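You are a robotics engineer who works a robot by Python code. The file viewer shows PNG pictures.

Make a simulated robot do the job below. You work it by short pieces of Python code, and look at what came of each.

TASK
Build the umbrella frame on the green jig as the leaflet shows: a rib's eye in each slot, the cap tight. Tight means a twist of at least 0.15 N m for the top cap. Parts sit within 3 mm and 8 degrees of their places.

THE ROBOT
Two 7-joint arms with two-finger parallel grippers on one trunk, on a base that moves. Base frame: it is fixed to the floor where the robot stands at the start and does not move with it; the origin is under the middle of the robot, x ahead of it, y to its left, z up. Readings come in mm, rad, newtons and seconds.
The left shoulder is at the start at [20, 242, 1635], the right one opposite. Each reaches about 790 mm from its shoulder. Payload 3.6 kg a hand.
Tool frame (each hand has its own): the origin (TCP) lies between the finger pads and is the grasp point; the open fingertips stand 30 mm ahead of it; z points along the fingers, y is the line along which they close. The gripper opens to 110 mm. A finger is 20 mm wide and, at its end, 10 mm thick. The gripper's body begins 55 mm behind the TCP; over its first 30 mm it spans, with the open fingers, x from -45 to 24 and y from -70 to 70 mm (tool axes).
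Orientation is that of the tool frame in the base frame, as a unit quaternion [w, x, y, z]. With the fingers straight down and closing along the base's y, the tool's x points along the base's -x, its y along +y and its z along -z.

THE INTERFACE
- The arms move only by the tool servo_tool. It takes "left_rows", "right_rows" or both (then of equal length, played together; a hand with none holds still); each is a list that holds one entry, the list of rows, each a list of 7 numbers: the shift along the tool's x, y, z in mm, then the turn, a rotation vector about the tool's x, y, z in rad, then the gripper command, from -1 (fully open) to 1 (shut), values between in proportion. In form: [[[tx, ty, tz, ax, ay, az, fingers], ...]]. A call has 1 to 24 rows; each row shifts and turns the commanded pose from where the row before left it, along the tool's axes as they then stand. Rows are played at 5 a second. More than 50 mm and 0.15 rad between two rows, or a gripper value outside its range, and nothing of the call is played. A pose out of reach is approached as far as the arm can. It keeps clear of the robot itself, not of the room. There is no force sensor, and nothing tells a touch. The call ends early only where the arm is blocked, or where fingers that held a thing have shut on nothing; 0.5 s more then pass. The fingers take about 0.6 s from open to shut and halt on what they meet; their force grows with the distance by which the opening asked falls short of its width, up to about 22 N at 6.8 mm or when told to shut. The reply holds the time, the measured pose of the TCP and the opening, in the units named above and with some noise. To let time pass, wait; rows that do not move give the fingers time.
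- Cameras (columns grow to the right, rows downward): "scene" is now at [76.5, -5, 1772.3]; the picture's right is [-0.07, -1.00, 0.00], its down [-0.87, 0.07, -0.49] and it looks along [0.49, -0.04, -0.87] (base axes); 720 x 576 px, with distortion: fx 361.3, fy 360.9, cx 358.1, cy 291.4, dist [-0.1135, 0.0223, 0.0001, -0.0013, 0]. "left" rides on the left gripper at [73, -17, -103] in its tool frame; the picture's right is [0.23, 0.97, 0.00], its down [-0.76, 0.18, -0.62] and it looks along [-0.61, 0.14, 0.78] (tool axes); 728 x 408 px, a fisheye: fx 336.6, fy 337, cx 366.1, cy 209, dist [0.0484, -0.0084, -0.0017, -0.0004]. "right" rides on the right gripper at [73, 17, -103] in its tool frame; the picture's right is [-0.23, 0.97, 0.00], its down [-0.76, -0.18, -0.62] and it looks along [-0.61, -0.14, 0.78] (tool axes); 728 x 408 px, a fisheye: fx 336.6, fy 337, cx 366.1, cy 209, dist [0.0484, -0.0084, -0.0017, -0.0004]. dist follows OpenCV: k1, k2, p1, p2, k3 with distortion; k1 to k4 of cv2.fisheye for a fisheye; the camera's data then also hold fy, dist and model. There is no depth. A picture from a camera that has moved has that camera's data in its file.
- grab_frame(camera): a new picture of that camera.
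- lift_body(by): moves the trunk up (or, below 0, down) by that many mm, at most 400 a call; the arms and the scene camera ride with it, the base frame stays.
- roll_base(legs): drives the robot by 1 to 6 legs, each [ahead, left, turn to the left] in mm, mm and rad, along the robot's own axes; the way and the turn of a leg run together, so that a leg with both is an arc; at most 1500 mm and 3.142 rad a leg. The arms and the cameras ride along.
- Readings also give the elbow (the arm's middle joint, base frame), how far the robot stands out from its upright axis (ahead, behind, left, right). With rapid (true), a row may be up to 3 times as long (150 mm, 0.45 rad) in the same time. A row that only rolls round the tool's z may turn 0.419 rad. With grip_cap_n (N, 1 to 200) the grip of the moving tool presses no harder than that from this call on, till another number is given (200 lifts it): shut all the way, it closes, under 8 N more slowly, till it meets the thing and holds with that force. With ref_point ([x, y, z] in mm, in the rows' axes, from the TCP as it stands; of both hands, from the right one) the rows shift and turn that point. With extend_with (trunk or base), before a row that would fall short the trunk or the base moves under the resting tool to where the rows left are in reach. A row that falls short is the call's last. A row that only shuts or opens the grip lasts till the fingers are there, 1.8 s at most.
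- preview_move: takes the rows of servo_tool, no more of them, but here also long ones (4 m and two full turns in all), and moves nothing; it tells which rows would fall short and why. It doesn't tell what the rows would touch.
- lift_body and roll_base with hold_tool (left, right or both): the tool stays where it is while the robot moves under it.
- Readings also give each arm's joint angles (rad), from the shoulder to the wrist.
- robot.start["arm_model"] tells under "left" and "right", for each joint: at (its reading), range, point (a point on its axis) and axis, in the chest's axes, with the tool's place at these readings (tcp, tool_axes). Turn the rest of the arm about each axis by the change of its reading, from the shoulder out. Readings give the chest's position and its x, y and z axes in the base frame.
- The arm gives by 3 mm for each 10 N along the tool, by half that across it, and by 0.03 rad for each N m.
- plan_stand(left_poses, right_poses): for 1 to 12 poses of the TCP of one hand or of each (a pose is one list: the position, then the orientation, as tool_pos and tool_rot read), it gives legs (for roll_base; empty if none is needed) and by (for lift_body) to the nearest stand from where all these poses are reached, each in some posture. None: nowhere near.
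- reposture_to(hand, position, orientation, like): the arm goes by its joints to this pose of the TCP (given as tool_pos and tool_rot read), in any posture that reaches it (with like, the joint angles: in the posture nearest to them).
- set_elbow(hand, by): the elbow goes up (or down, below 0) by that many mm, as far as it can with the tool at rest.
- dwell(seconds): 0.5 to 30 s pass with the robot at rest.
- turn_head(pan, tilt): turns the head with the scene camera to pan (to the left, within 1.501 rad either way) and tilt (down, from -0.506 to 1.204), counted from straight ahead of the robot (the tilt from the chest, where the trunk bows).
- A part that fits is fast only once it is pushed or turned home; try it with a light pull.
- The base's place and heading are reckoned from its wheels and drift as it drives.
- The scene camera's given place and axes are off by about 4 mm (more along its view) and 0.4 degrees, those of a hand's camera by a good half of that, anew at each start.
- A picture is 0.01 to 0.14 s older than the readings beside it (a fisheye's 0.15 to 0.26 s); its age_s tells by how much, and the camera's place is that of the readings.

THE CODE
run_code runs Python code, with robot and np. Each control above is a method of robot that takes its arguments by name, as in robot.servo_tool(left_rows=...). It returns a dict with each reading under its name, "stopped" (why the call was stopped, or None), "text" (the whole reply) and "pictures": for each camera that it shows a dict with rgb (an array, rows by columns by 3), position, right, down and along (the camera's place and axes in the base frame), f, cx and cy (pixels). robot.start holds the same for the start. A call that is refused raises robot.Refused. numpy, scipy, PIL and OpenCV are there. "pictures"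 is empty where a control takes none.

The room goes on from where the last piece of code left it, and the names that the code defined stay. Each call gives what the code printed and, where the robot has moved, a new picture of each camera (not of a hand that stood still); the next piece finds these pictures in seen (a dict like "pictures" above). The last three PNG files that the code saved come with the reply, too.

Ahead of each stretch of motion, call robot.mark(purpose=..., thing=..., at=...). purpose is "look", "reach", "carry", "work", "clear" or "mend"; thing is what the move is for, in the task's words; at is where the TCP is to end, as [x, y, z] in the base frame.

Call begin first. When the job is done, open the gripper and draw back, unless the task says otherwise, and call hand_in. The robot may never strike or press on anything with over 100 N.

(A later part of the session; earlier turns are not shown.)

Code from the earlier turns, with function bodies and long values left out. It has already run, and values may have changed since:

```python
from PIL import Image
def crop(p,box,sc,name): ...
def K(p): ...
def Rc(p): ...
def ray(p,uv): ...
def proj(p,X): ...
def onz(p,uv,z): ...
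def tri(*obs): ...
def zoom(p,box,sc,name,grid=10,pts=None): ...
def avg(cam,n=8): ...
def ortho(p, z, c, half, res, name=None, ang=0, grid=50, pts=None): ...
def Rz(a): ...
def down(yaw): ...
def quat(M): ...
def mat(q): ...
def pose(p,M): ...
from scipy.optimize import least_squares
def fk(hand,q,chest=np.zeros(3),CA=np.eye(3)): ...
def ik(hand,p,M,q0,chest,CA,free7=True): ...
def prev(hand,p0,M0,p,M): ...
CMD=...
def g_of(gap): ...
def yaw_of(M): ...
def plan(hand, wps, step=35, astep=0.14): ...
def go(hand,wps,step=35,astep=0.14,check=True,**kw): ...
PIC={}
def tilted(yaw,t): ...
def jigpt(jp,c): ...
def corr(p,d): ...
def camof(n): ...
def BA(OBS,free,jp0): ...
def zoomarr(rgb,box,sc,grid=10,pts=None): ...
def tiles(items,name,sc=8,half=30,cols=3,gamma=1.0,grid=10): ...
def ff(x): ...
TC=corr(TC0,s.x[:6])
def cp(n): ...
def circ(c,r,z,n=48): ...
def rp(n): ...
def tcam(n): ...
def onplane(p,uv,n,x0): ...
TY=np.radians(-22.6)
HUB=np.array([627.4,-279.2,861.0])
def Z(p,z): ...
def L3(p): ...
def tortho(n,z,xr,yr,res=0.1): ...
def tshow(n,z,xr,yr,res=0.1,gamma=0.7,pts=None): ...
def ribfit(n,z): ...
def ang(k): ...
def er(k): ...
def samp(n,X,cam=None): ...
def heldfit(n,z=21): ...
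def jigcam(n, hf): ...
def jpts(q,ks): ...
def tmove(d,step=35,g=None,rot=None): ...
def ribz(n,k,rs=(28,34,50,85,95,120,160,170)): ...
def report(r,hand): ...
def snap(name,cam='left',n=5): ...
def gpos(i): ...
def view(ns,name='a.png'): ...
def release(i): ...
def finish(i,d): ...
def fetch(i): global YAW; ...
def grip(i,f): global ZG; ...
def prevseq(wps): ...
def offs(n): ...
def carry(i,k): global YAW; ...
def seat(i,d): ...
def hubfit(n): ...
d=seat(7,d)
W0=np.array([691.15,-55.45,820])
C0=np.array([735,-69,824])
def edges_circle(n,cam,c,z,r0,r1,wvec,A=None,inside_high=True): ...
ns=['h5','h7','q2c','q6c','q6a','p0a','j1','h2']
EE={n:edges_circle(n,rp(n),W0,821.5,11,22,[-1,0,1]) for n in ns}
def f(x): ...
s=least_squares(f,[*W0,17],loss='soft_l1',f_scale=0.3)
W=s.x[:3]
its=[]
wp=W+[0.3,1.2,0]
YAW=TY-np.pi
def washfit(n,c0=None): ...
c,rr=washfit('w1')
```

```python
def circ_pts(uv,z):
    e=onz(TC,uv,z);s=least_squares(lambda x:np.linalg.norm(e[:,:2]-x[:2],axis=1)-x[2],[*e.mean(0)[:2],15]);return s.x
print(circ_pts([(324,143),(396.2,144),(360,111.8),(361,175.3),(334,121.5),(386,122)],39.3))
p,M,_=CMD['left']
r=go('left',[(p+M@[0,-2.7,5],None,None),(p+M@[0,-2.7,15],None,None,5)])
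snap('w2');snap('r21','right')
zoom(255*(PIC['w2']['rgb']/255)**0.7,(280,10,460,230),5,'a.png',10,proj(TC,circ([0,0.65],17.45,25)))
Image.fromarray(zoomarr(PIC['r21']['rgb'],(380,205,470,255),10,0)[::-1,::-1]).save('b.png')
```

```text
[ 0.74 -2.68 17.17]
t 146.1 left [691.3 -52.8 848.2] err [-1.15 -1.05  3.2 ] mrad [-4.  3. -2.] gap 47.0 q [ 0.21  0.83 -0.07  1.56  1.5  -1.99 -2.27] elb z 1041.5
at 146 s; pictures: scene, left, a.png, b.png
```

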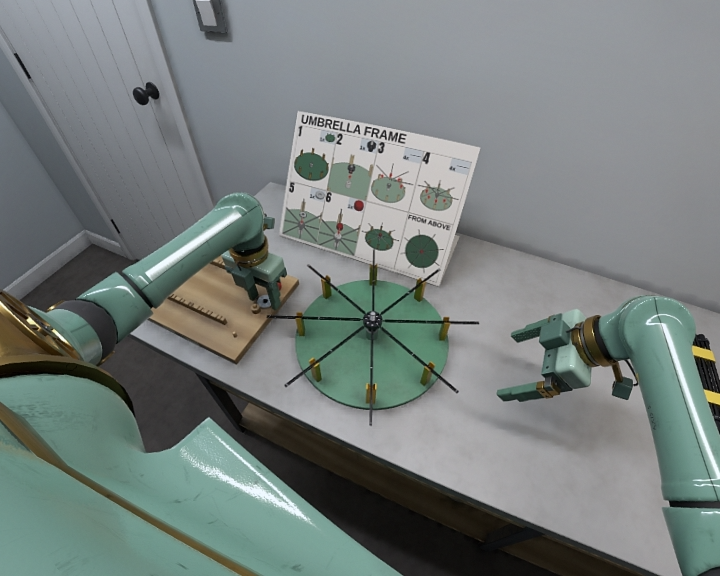

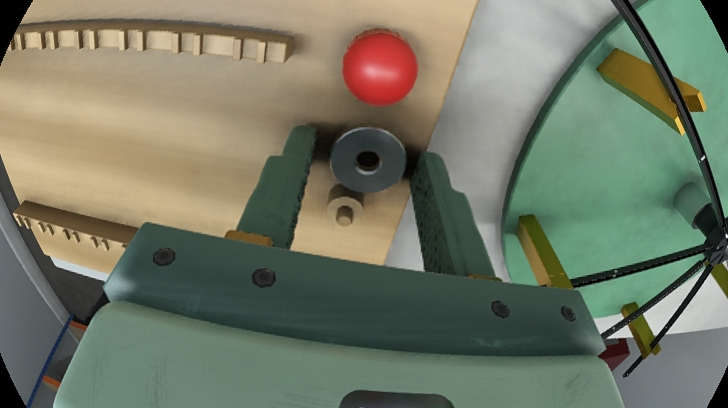

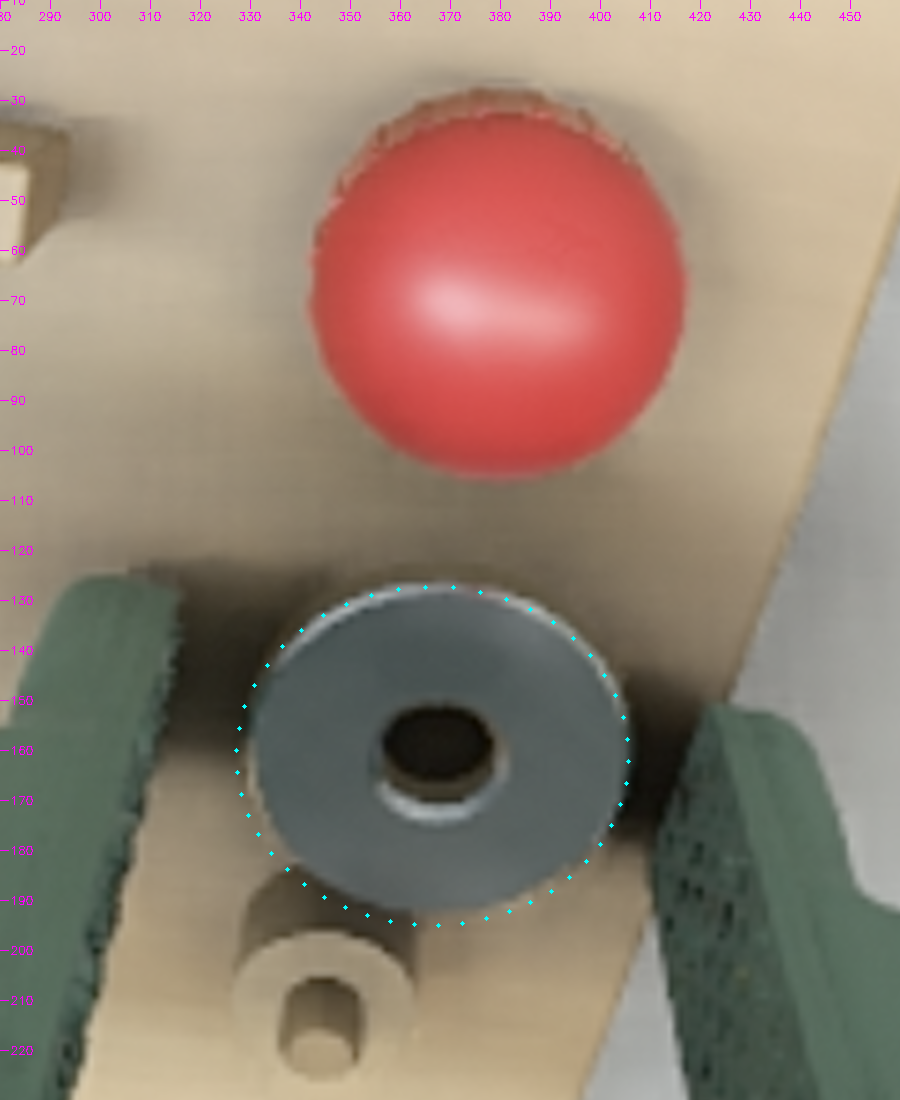

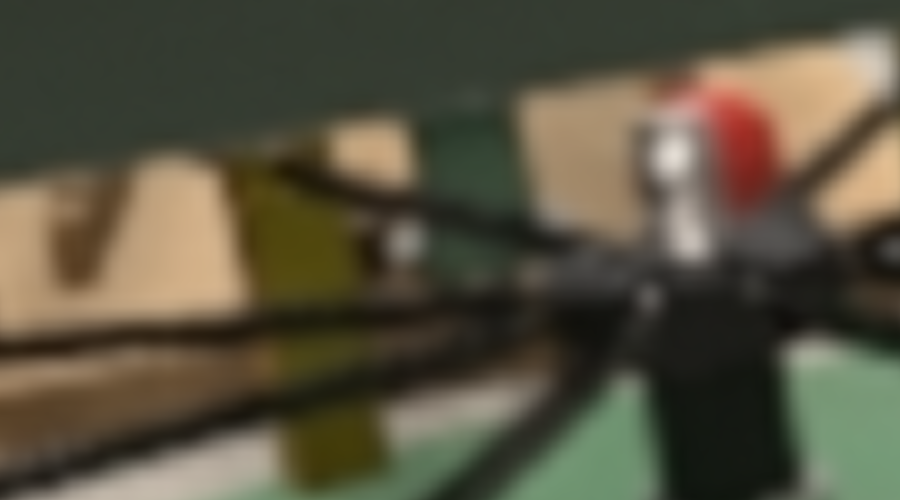

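```python
r=go('left',[(None,None,1.0)])
snap('w3')
zoom(255*(PIC['w3']['rgb']/255)**0.7,(310,110,425,210),9,'a.png',10,proj(TC,circ([0,0.65],17,25.5)))
```

```text
t 147.0 left [691.3 -52.6 848.2] err [-1.15 -0.85  3.2 ] mrad [-2.  0. -4.] gap 32.6 q [ 0.21  0.83 -0.07  1.56  1.5  -1.99 -2.28] elb z 1041.5
at 147 s; pictures: scene, left, a.png
```

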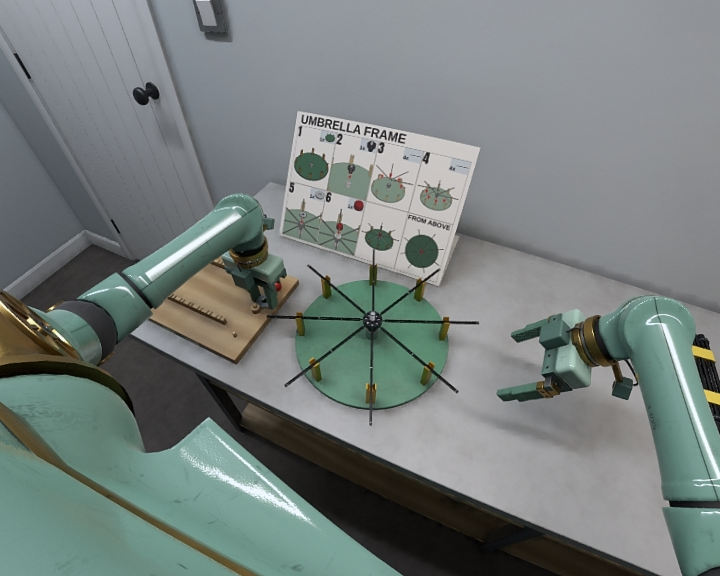

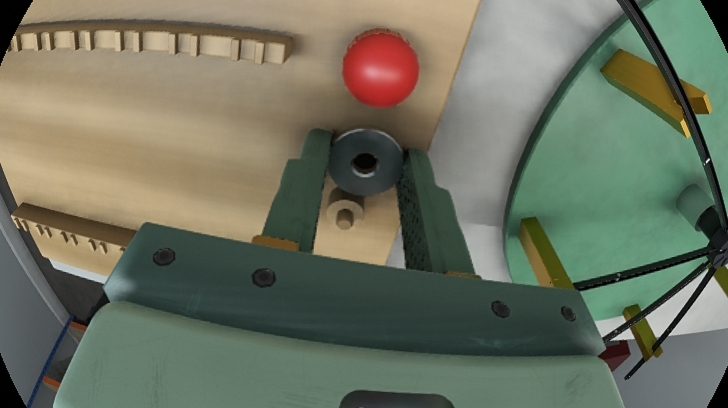

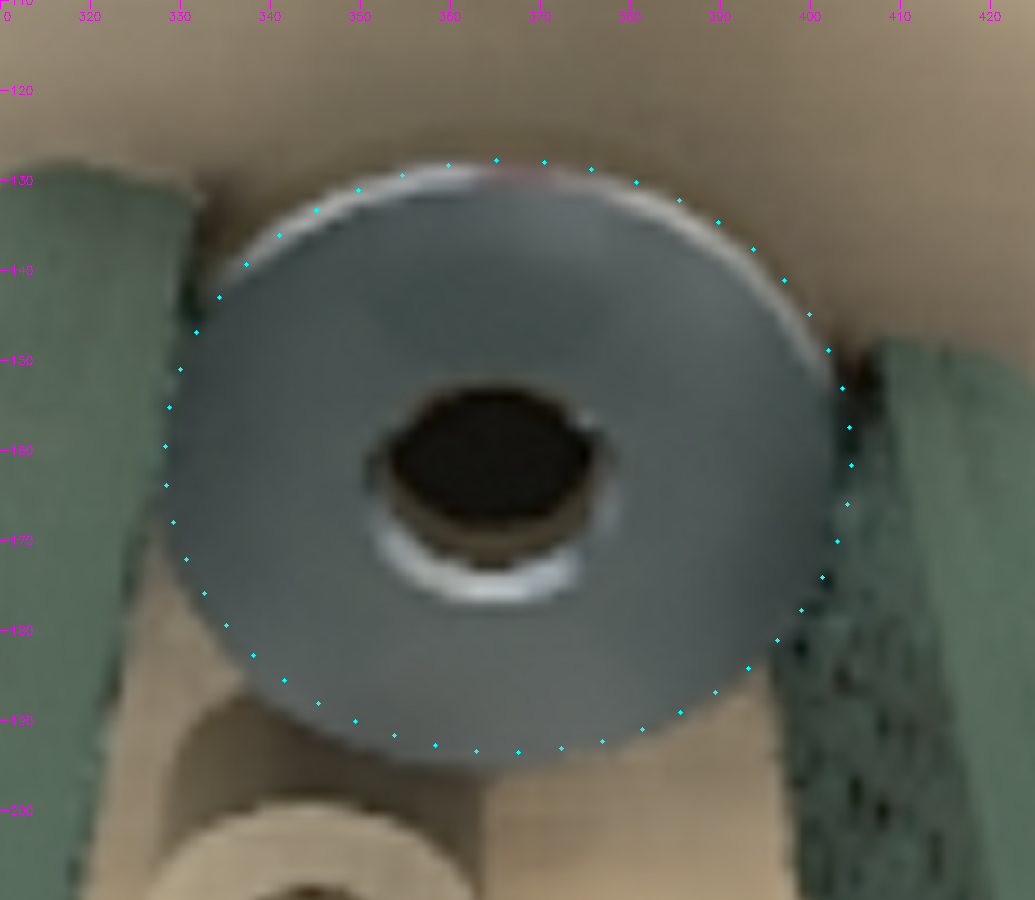

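```python
robot.mark(purpose='carry',thing='washer onto the stud',at=[627.5,-278.5,891])
p0=CMD['left'][0].copy();pl=HUB+[0.3,1.3,0]
r=go('left',[(Z(p0,858),None,None,13),(Z(p0,885),None,None,30),(Z(p0+[0,-5,0],922),('dyaw',0.14),None,40),(Z(pl+[2,8,0],928),('dyaw',np.pi/2-0.14),None),(Z(pl,920),None,None)],astep=0.148);YAW+=np.pi/2
snap('w4');snap('r22','right');snap('s22','scene')
q=rp('w4')
zoom(255*(PIC['w4']['rgb']/255)**0.7,(290,60,440,210),7,'a.png',10,np.r_[proj(TC,circ([-0.5,0.1],17,25.3)),proj(q,circ(HUB,18,861))])
Image.fromarray(zoomarr(PIC['r22']['rgb'],(360,205,450,260),10,0)[::-1,::-1]).save('b.png')
```

```text
t 150.3 left [ 627.6 -279.1  918.8] err [-0.1 -1.2 -1.2] mrad [ 1. -2. -4.] gap 32.6 q [ 0.75  0.66 -0.72  1.74  1.74 -2.29  0.12] elb z 1057.1
at 150 s; pictures: scene, left, a.png, b.png
```

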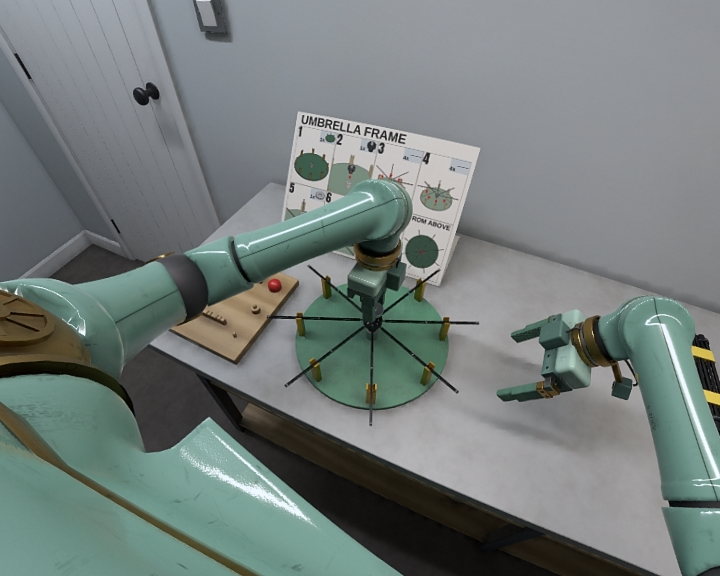

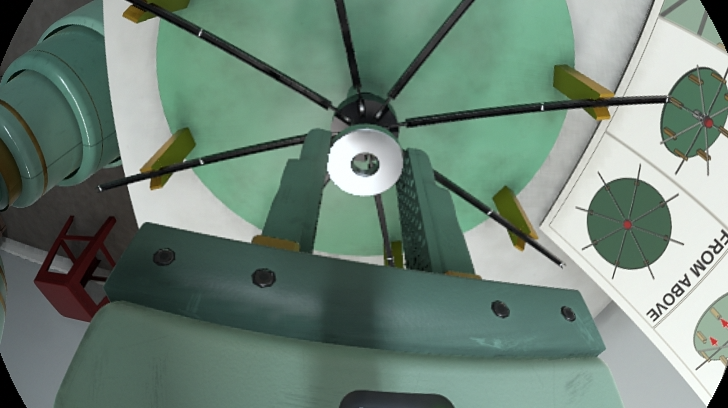

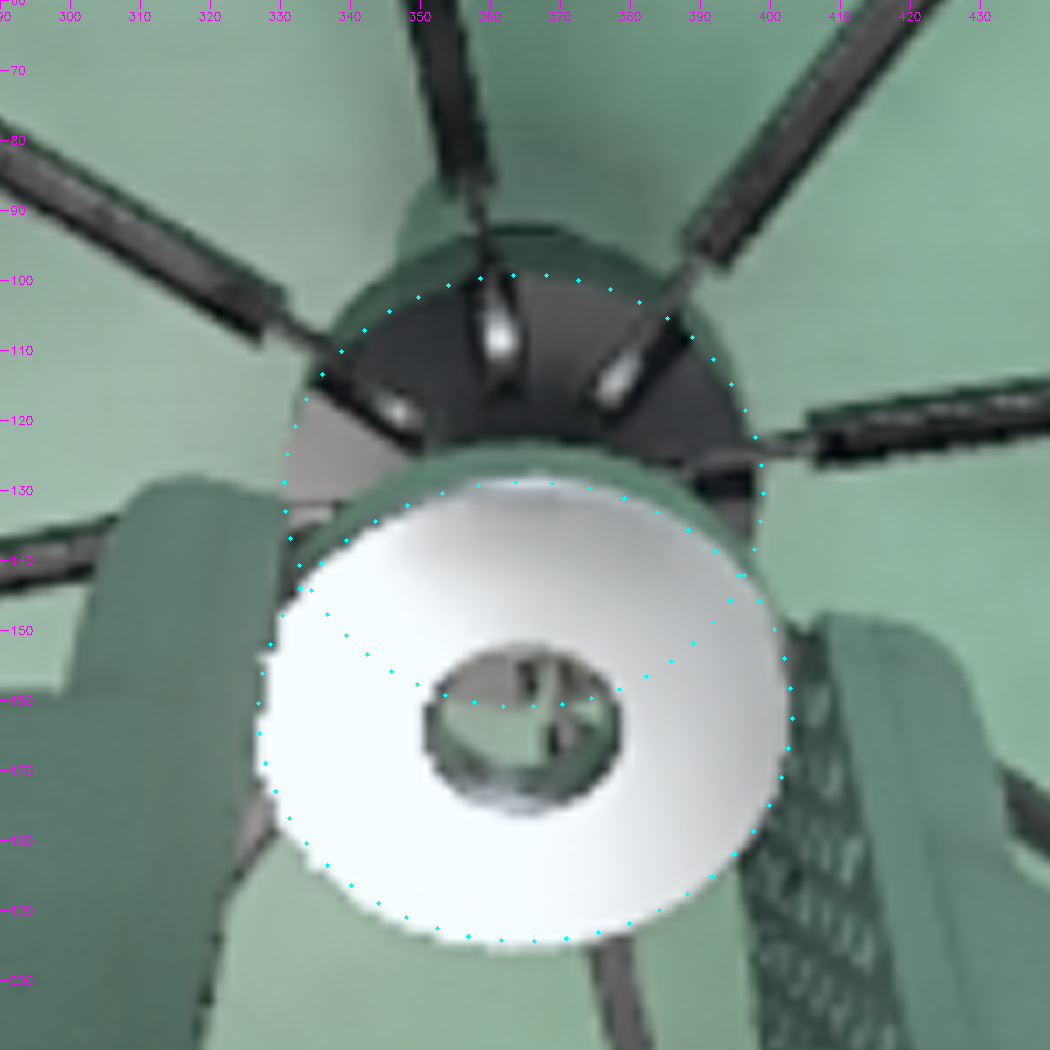

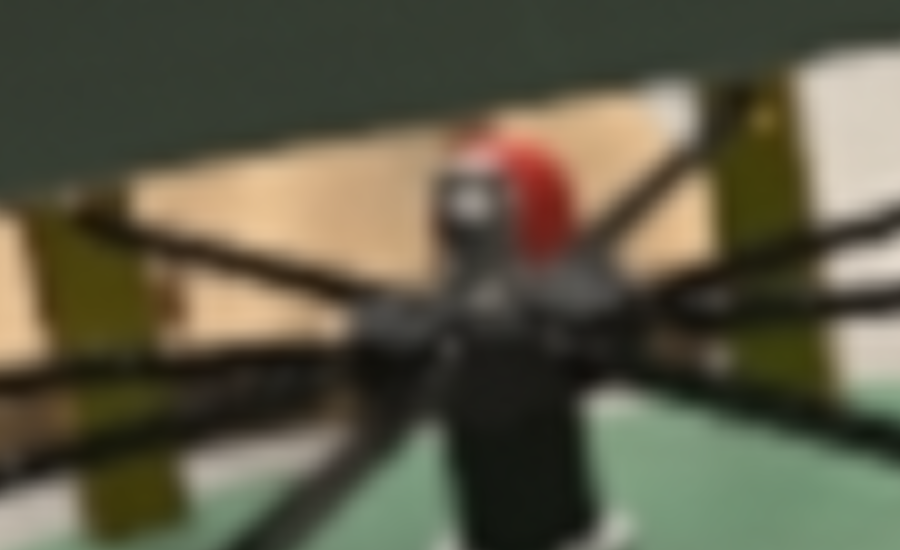

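```python
r=go('left',[tmove([0.2,-0.4,15.5],5.2)])
snap('w5');snap('r23','right')
q=rp('w5')
zoom(255*(PIC['w5']['rgb']/255)**0.7,(290,70,440,210),6,'a.png',10,np.r_[proj(TC,circ([-0.5,0.1],17,25.3)),proj(q,circ(HUB,18,861))])
Image.fromarray(zoomarr(PIC['r23']['rgb'],(360,205,450,260),8,0)[::-1,::-1]).save('b.png')
```

```text
t 151.5 left [ 627.2 -281.2  904.2] err [-0.21 -3.64 -0.3 ] mrad [ 1. -2. -4.] gap 32.6 q [ 0.73  0.64 -0.71  1.71  1.69 -2.25  0.07] elb z 1049.4
at 151 s; pictures: scene, left, a.png, b.png
```

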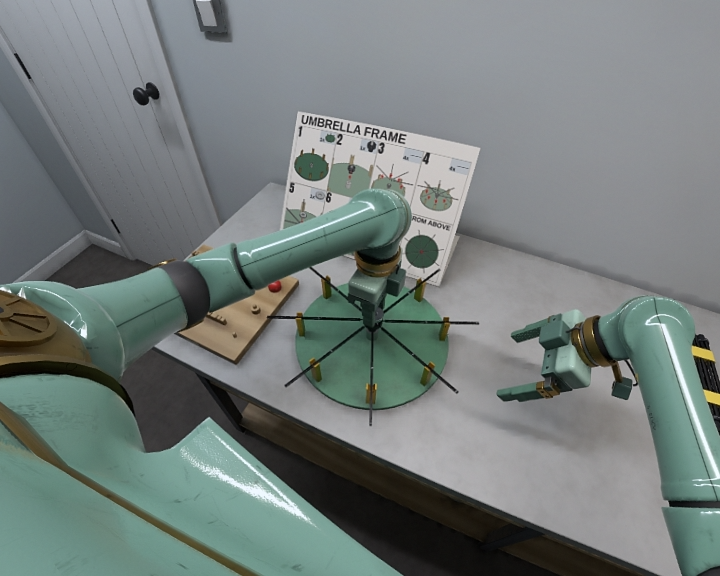

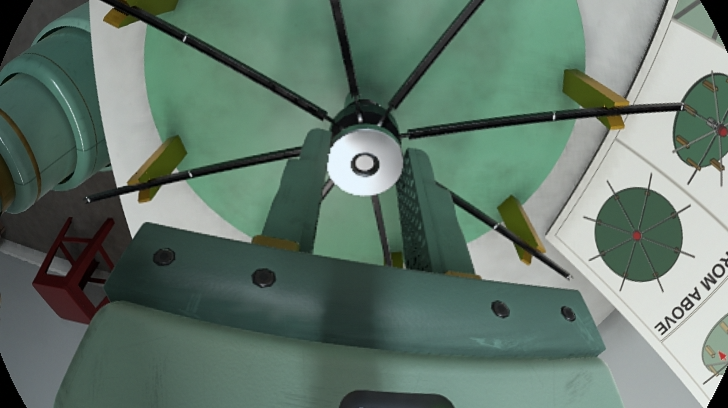

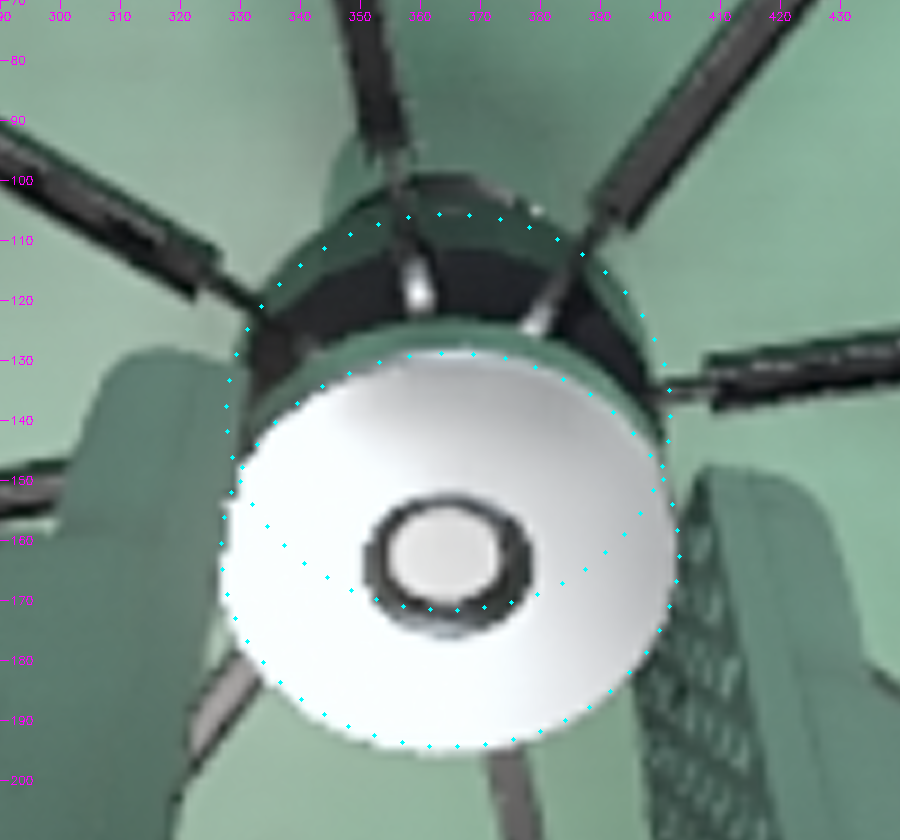

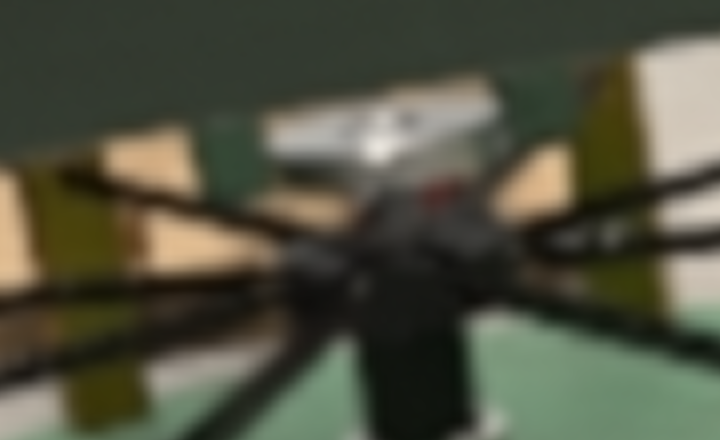

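```python
r=go('left',[tmove([0,0,15],5)])
snap('w6');snap('r24','right')
q=rp('w6')
zoom(255*(PIC['w6']['rgb']/255)**0.7,(290,80,440,220),6,'a.png',10,np.r_[proj(TC,circ([-0.5,0.1],17,25.3))])
Image.fromarray(zoomarr(PIC['r24']['rgb'],(360,205,450,260),8,0)[::-1,::-1]).save('b.png')
```

```text
t 152.3 left [ 626.4 -279.9  894.3] err [-1.01 -2.34  4.8 ] mrad [ 2. -6. -4.] gap 32.6 q [ 0.7   0.63 -0.7   1.69  1.64 -2.22  0.03] elb z 1044.7
at 152 s; pictures: scene, left, a.png, b.png
```

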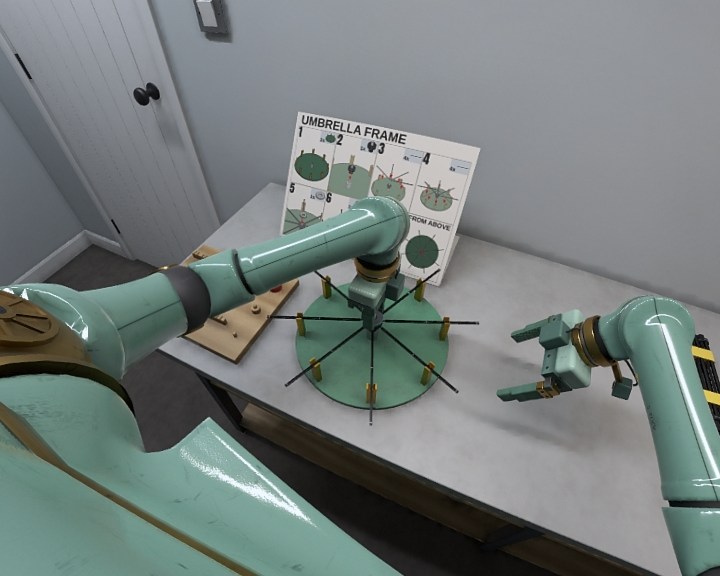

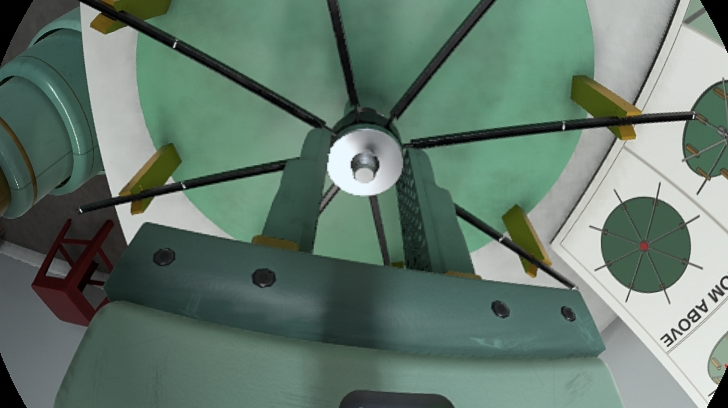

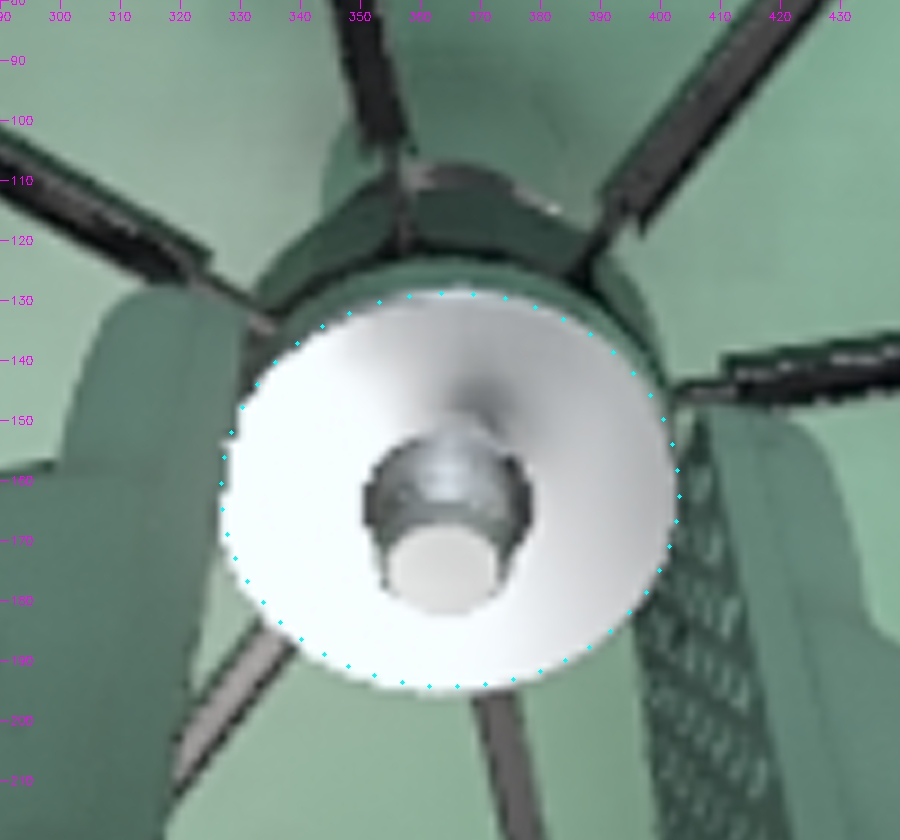

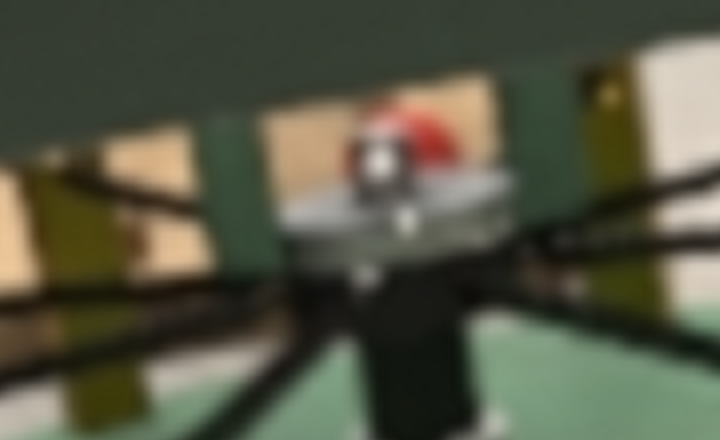

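```python
def redmask(n):
    v=PIC[n]['rgb'];return (v[...,0]>1.55*v[...,1]+5)&(v[...,0]>1.45*v[...,2])&(v[...,1]<1.3*v[...,2]+12)
for n,uv in [('w1',[(335.2,58),(403.8,58),(369,24.8),(370,91.8)]),('w2',[(341.8,70),(417.8,69),(380,32.6),(381,106.3)])]:
    e=onz(rp(n),uv,830);print(least_squares(lambda x:np.linalg.norm(e[:,:2]-x[:2],axis=1)-x[2],[*e.mean(0)[:2],15]).x, onz(rp(n),(360.3,145) if n=='w1' else (368,162),822.4))
robot.mark(purpose='clear',thing='washer',at=L3(Z(CMD['left'][0],925)))
p0=CMD['left'][0].copy()
r=go('left',[(Z(p0,894),None,g_of(44)),(Z(p0,897),None,None),(Z(p0,925),None,None,28)])
snap('w7');snap('r25','right');snap('s25','scene')
zoom(255*(PIC['w7']['rgb']/255)**0.7,(300,70,430,190),7,'a.png',10)
Image.fromarray(zoomarr(PIC['r25']['rgb'],(230,170,530,290),4,0)[::-1,::-1]).save('b.png')
```

```text
[734.18 -65.62  13.76] [692.42 -54.34 822.4 ]
[733.1  -65.57  13.94] [691.  -54.2 822.4]
t 153.4 left [ 627.3 -280.8  923.6] err [-0.11 -3.24 -1.4 ] mrad [ 5. -4. -4.] gap 43.8 q [ 0.77  0.67 -0.74  1.74  1.76 -2.29  0.13] elb z 1060.0
at 153 s; pictures: scene, left, a.png, b.png
```

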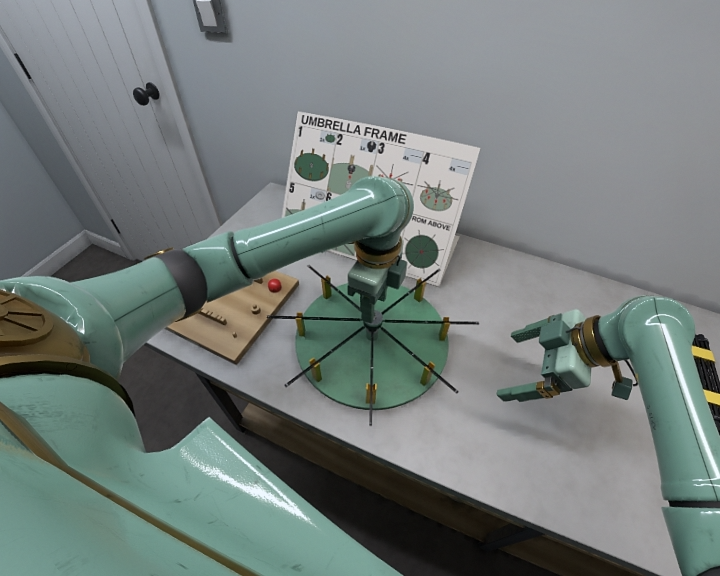

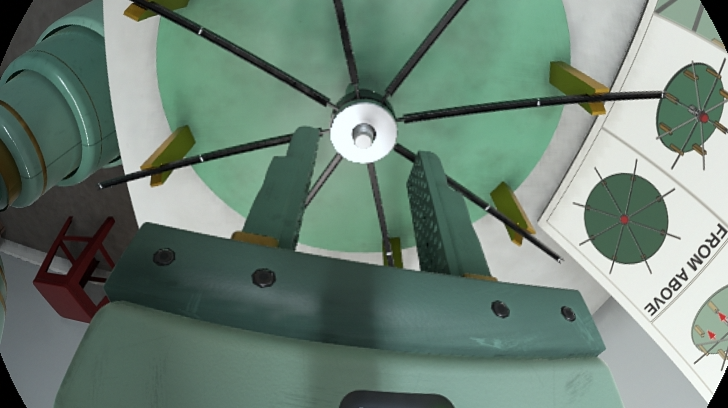

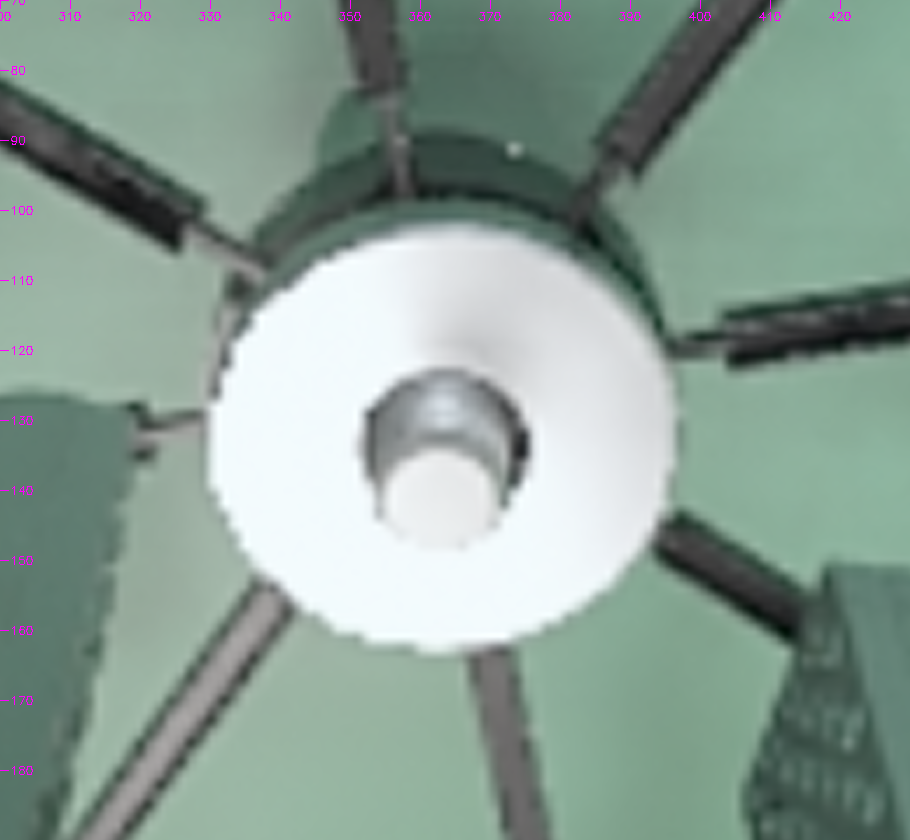

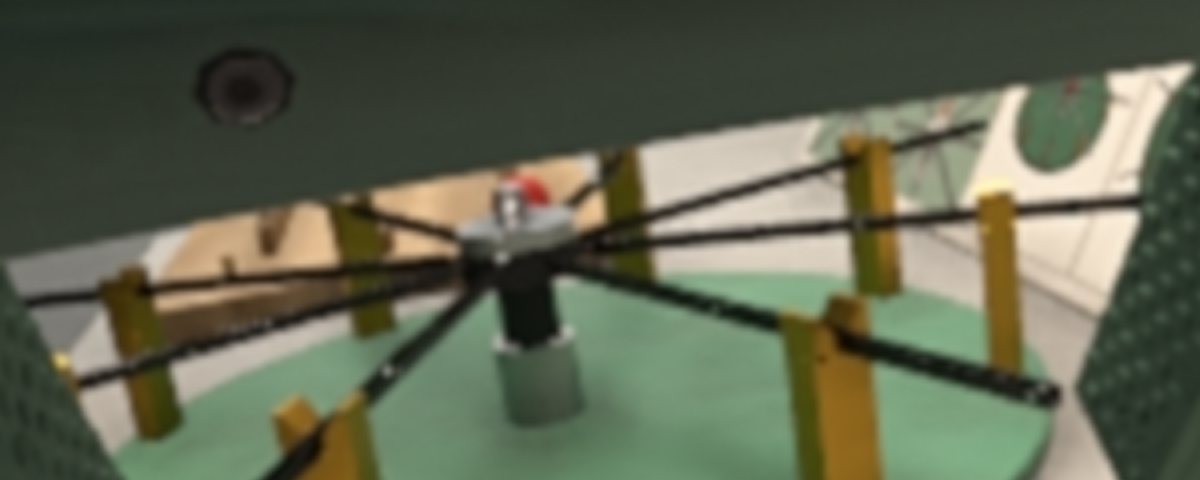

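```python
C=np.array([733.3,-66.3,830.]);cpos=C+[0.6,1.3,0]
robot.mark(purpose='reach',thing='top cap',at=L3(Z(C,850)))
r=go('left',[(Z(cpos+[-6,-12,0],910),('dyaw',TY-YAW),g_of(39),35),(Z(cpos,885),None,None),(Z(cpos,866),None,None,10)],astep=0.148);YAW=TY
snap('c1');q=rp('c1')
zoom(255*(PIC['c1']['rgb']/255)**0.7,(300,90,440,210),7,'a.png',10,np.r_[proj(q,circ(C,13.9,830)),proj(q,circ(C,13.9,816))])
```

```text
t 156.7 left [732.4 -67.1 865.6] err [-1.5 -2.1 -0.4] mrad [-4.  3.  0.] gap 38.7 q [ 0.5   0.98 -0.45  1.4   1.61 -1.83  0.84] elb z 1089.2
at 157 s; pictures: scene, left, a.png
```

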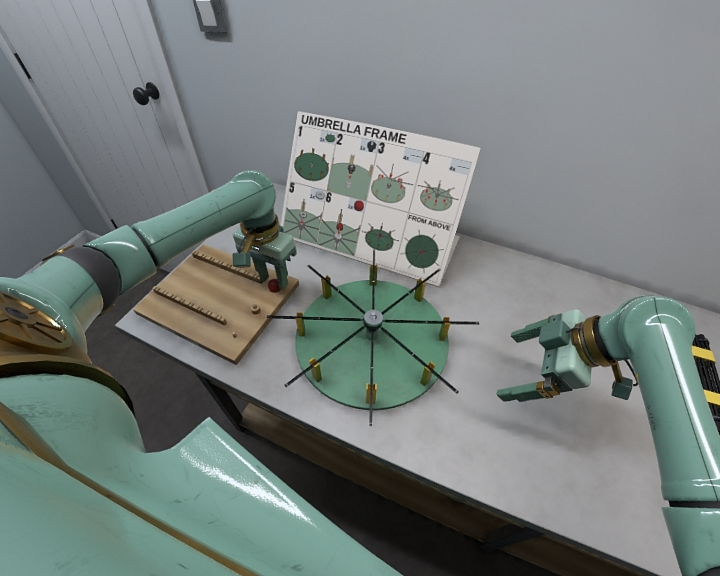

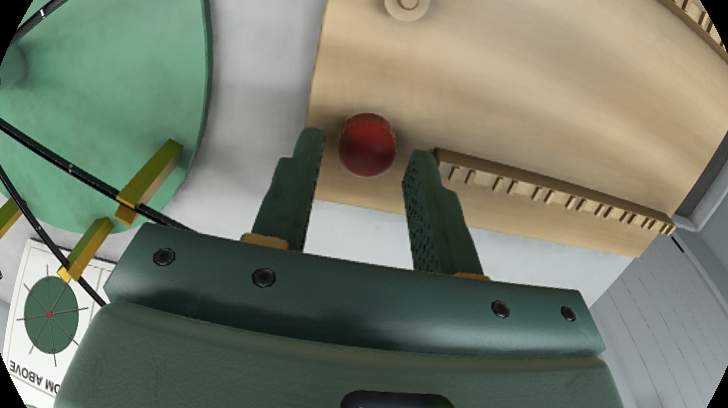

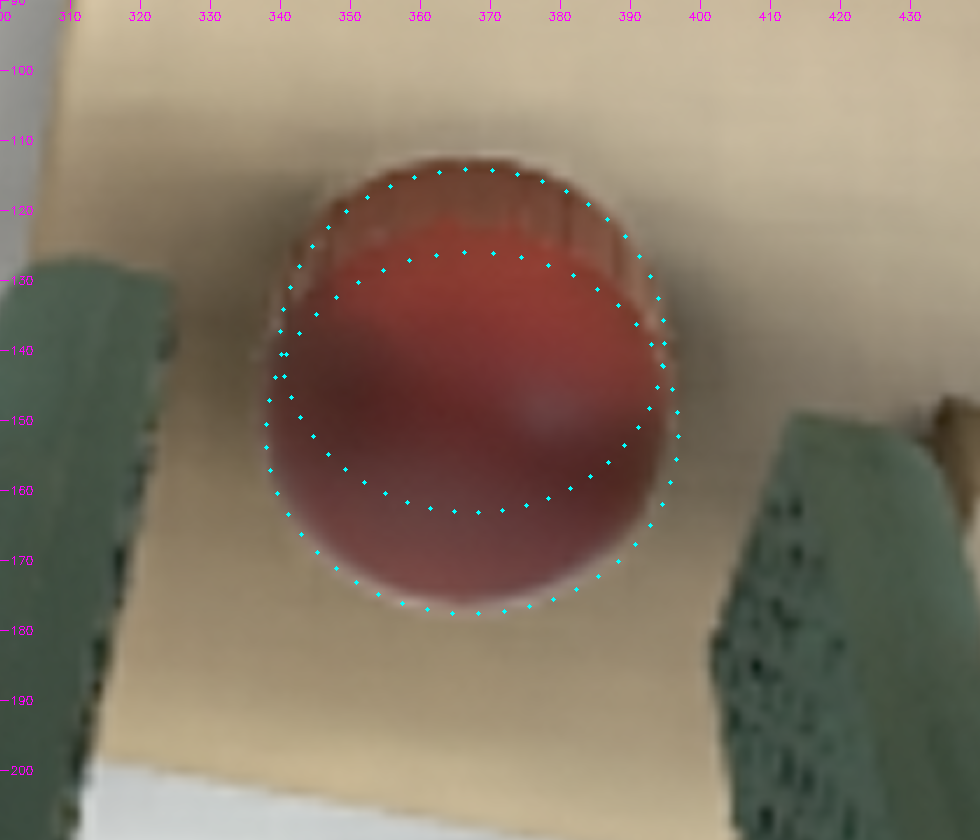

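```python
r=go('left',[tmove([0.3,0.4,16.3],8.2)])
snap('c2')
if 848<r['left_tool_pos'][2]<852.5:
    r=go('left',[(None,None,1.0)]);snap('c2')
q=rp('c2')
zoom(255*(PIC['c2']['rgb']/255)**0.7,(300,105,440,215),7,'a.png',10,np.r_[proj(TC,circ([0,0.3],14,r['left_tool_pos'][2]-828)),proj(TC,circ([0,0.3],14,r['left_tool_pos'][2]-816.3))])
```

```text
t 157.4 left [733.4 -68.5 850.8] err [-0.38 -3.98  1.1 ] mrad [-4.  3.  0.] gap 38.7 q [ 0.5   0.95 -0.45  1.36  1.57 -1.79  0.8 ] elb z 1083.6 
t 157.9 left [732.5 -67.7 850.6] err [-1.28 -3.18  0.9 ] mrad [-4.  3.  0.] gap 27.2 q [ 0.5   0.96 -0.45  1.36  1.57 -1.79  0.81] elb z 1085.3
at 158 s; pictures: scene, left, a.png
```

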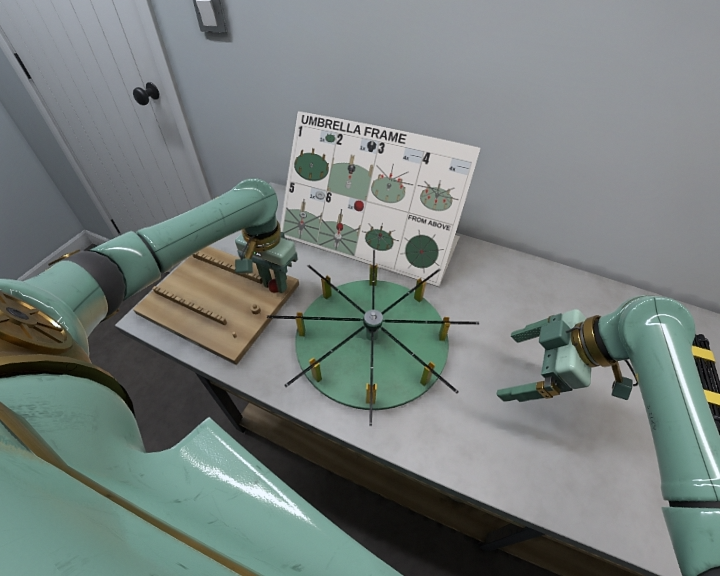

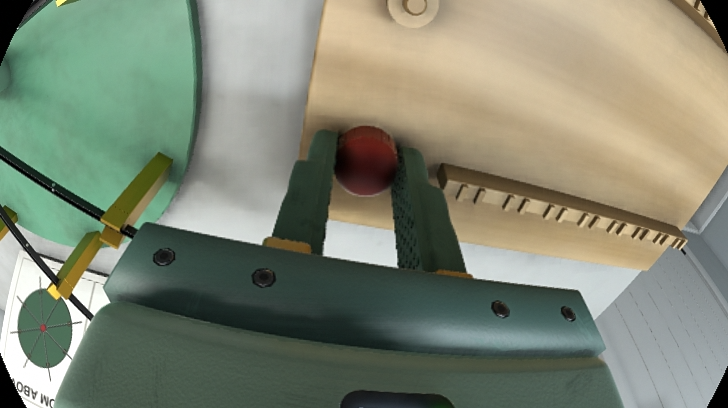

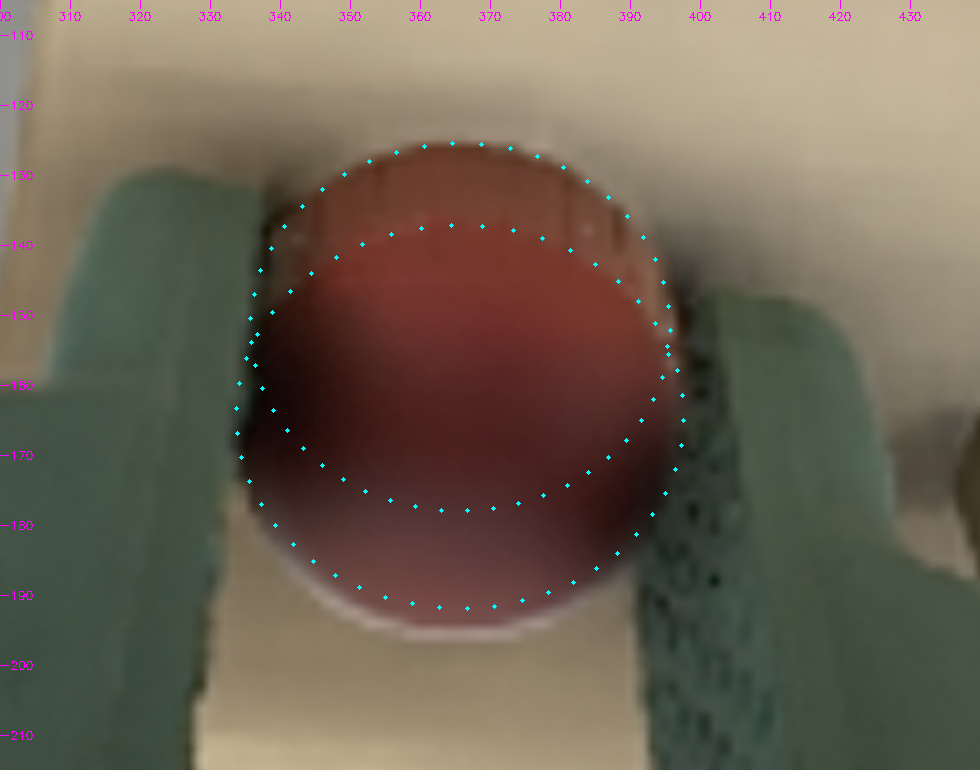

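```python
robot.mark(purpose='carry',thing='top cap onto the stud',at=[627.4,-279.2,905])
p0=CMD['left'][0].copy();pl=HUB+[0.5,1.5,0];y1=np.radians(35)
r=go('left',[(Z(p0,880),None,None,32),(Z(p0+[-5,-10,0],922),('dyaw',0.14),None,46),(Z(pl+[3,8,0],932),('dyaw',y1-YAW-0.14),None),(Z(pl,920),None,None,8)],astep=0.148);YAW=y1
def capview(n,name='a.png'):
    q=rp(n)
    zoom(255*(PIC[n]['rgb']/255)**0.7,(300,85,440,210),7,name,10,np.r_[proj(TC,circ([0,0.3],14,34.3)),proj(q,circ(HUB,17,868.5))])
snap('c3');snap('r26','right');capview('c3')
Image.fromarray(zoomarr(PIC['r26']['rgb'],(360,205,450,260),8,0)[::-1,::-1]).save('b.png')
```

```text
t 160.6 left [ 627.5 -279.7  922.6] err [-0.4 -2.   2.6] mrad [2. 1. 1.] gap 27.2 q [ 0.85  0.73 -0.87  1.74  1.76 -2.16  2.68] elb z 1081.2
at 161 s; pictures: scene, left, a.png, b.png
```

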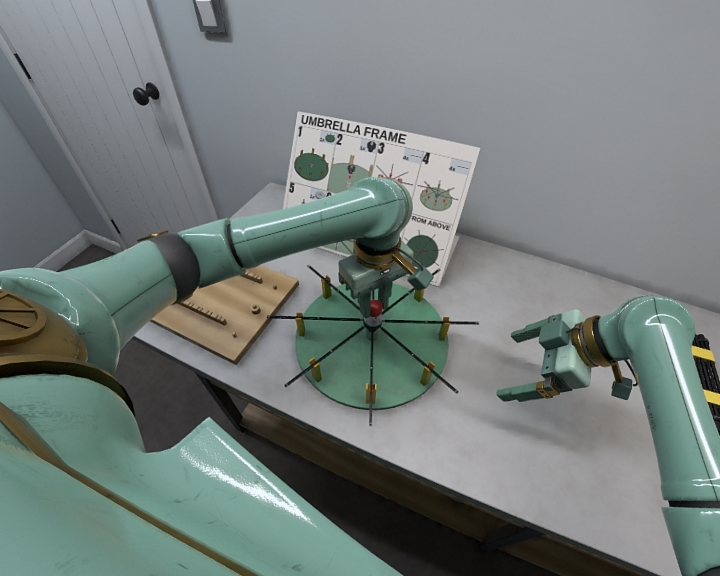

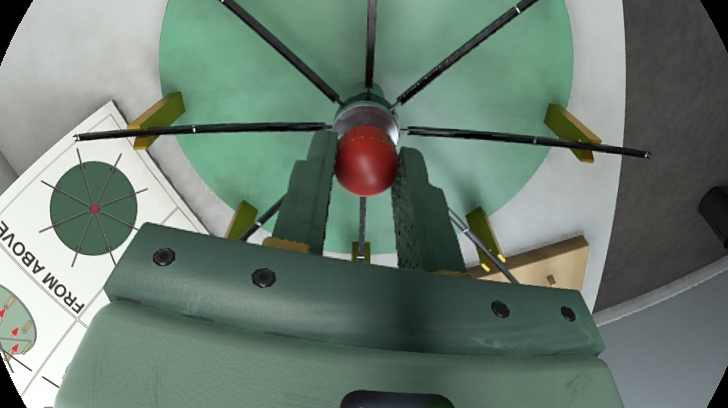

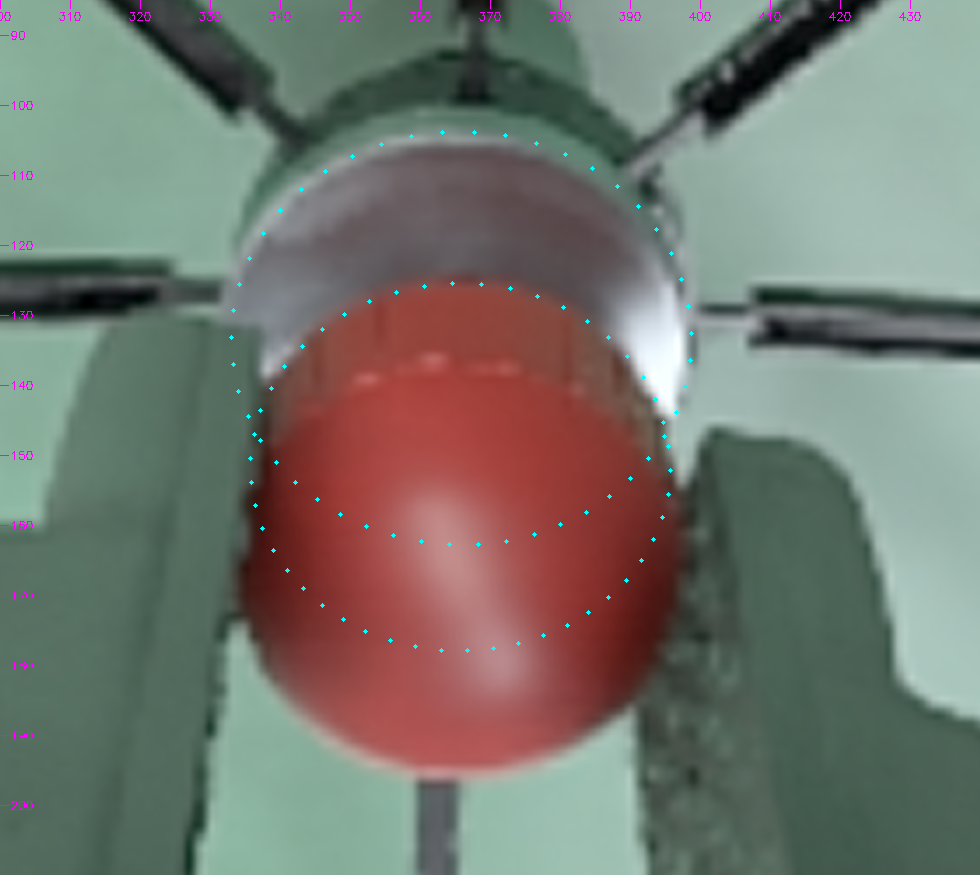

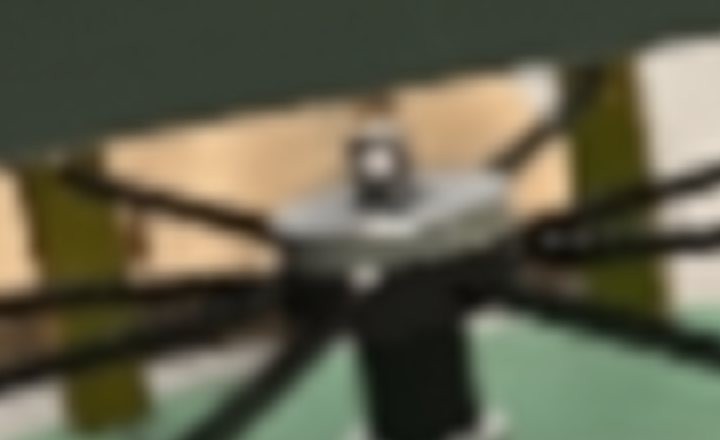

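```python
r=go('left',[tmove([0,0,11.5],4)])
snap('c4');snap('r27','right');capview('c4')
Image.fromarray(zoomarr(PIC['r27']['rgb'],(360,205,450,260),8,0)[::-1,::-1]).save('b.png')
```

```text
t 161.5 left [ 625.2 -280.7  912.7] err [-2.7 -3.   4.2] mrad [-2. -1.  0.] gap 27.2 q [ 0.83  0.72 -0.86  1.72  1.72 -2.13  2.65] elb z 1075.6
at 161 s; pictures: scene, left, a.png, b.png
```

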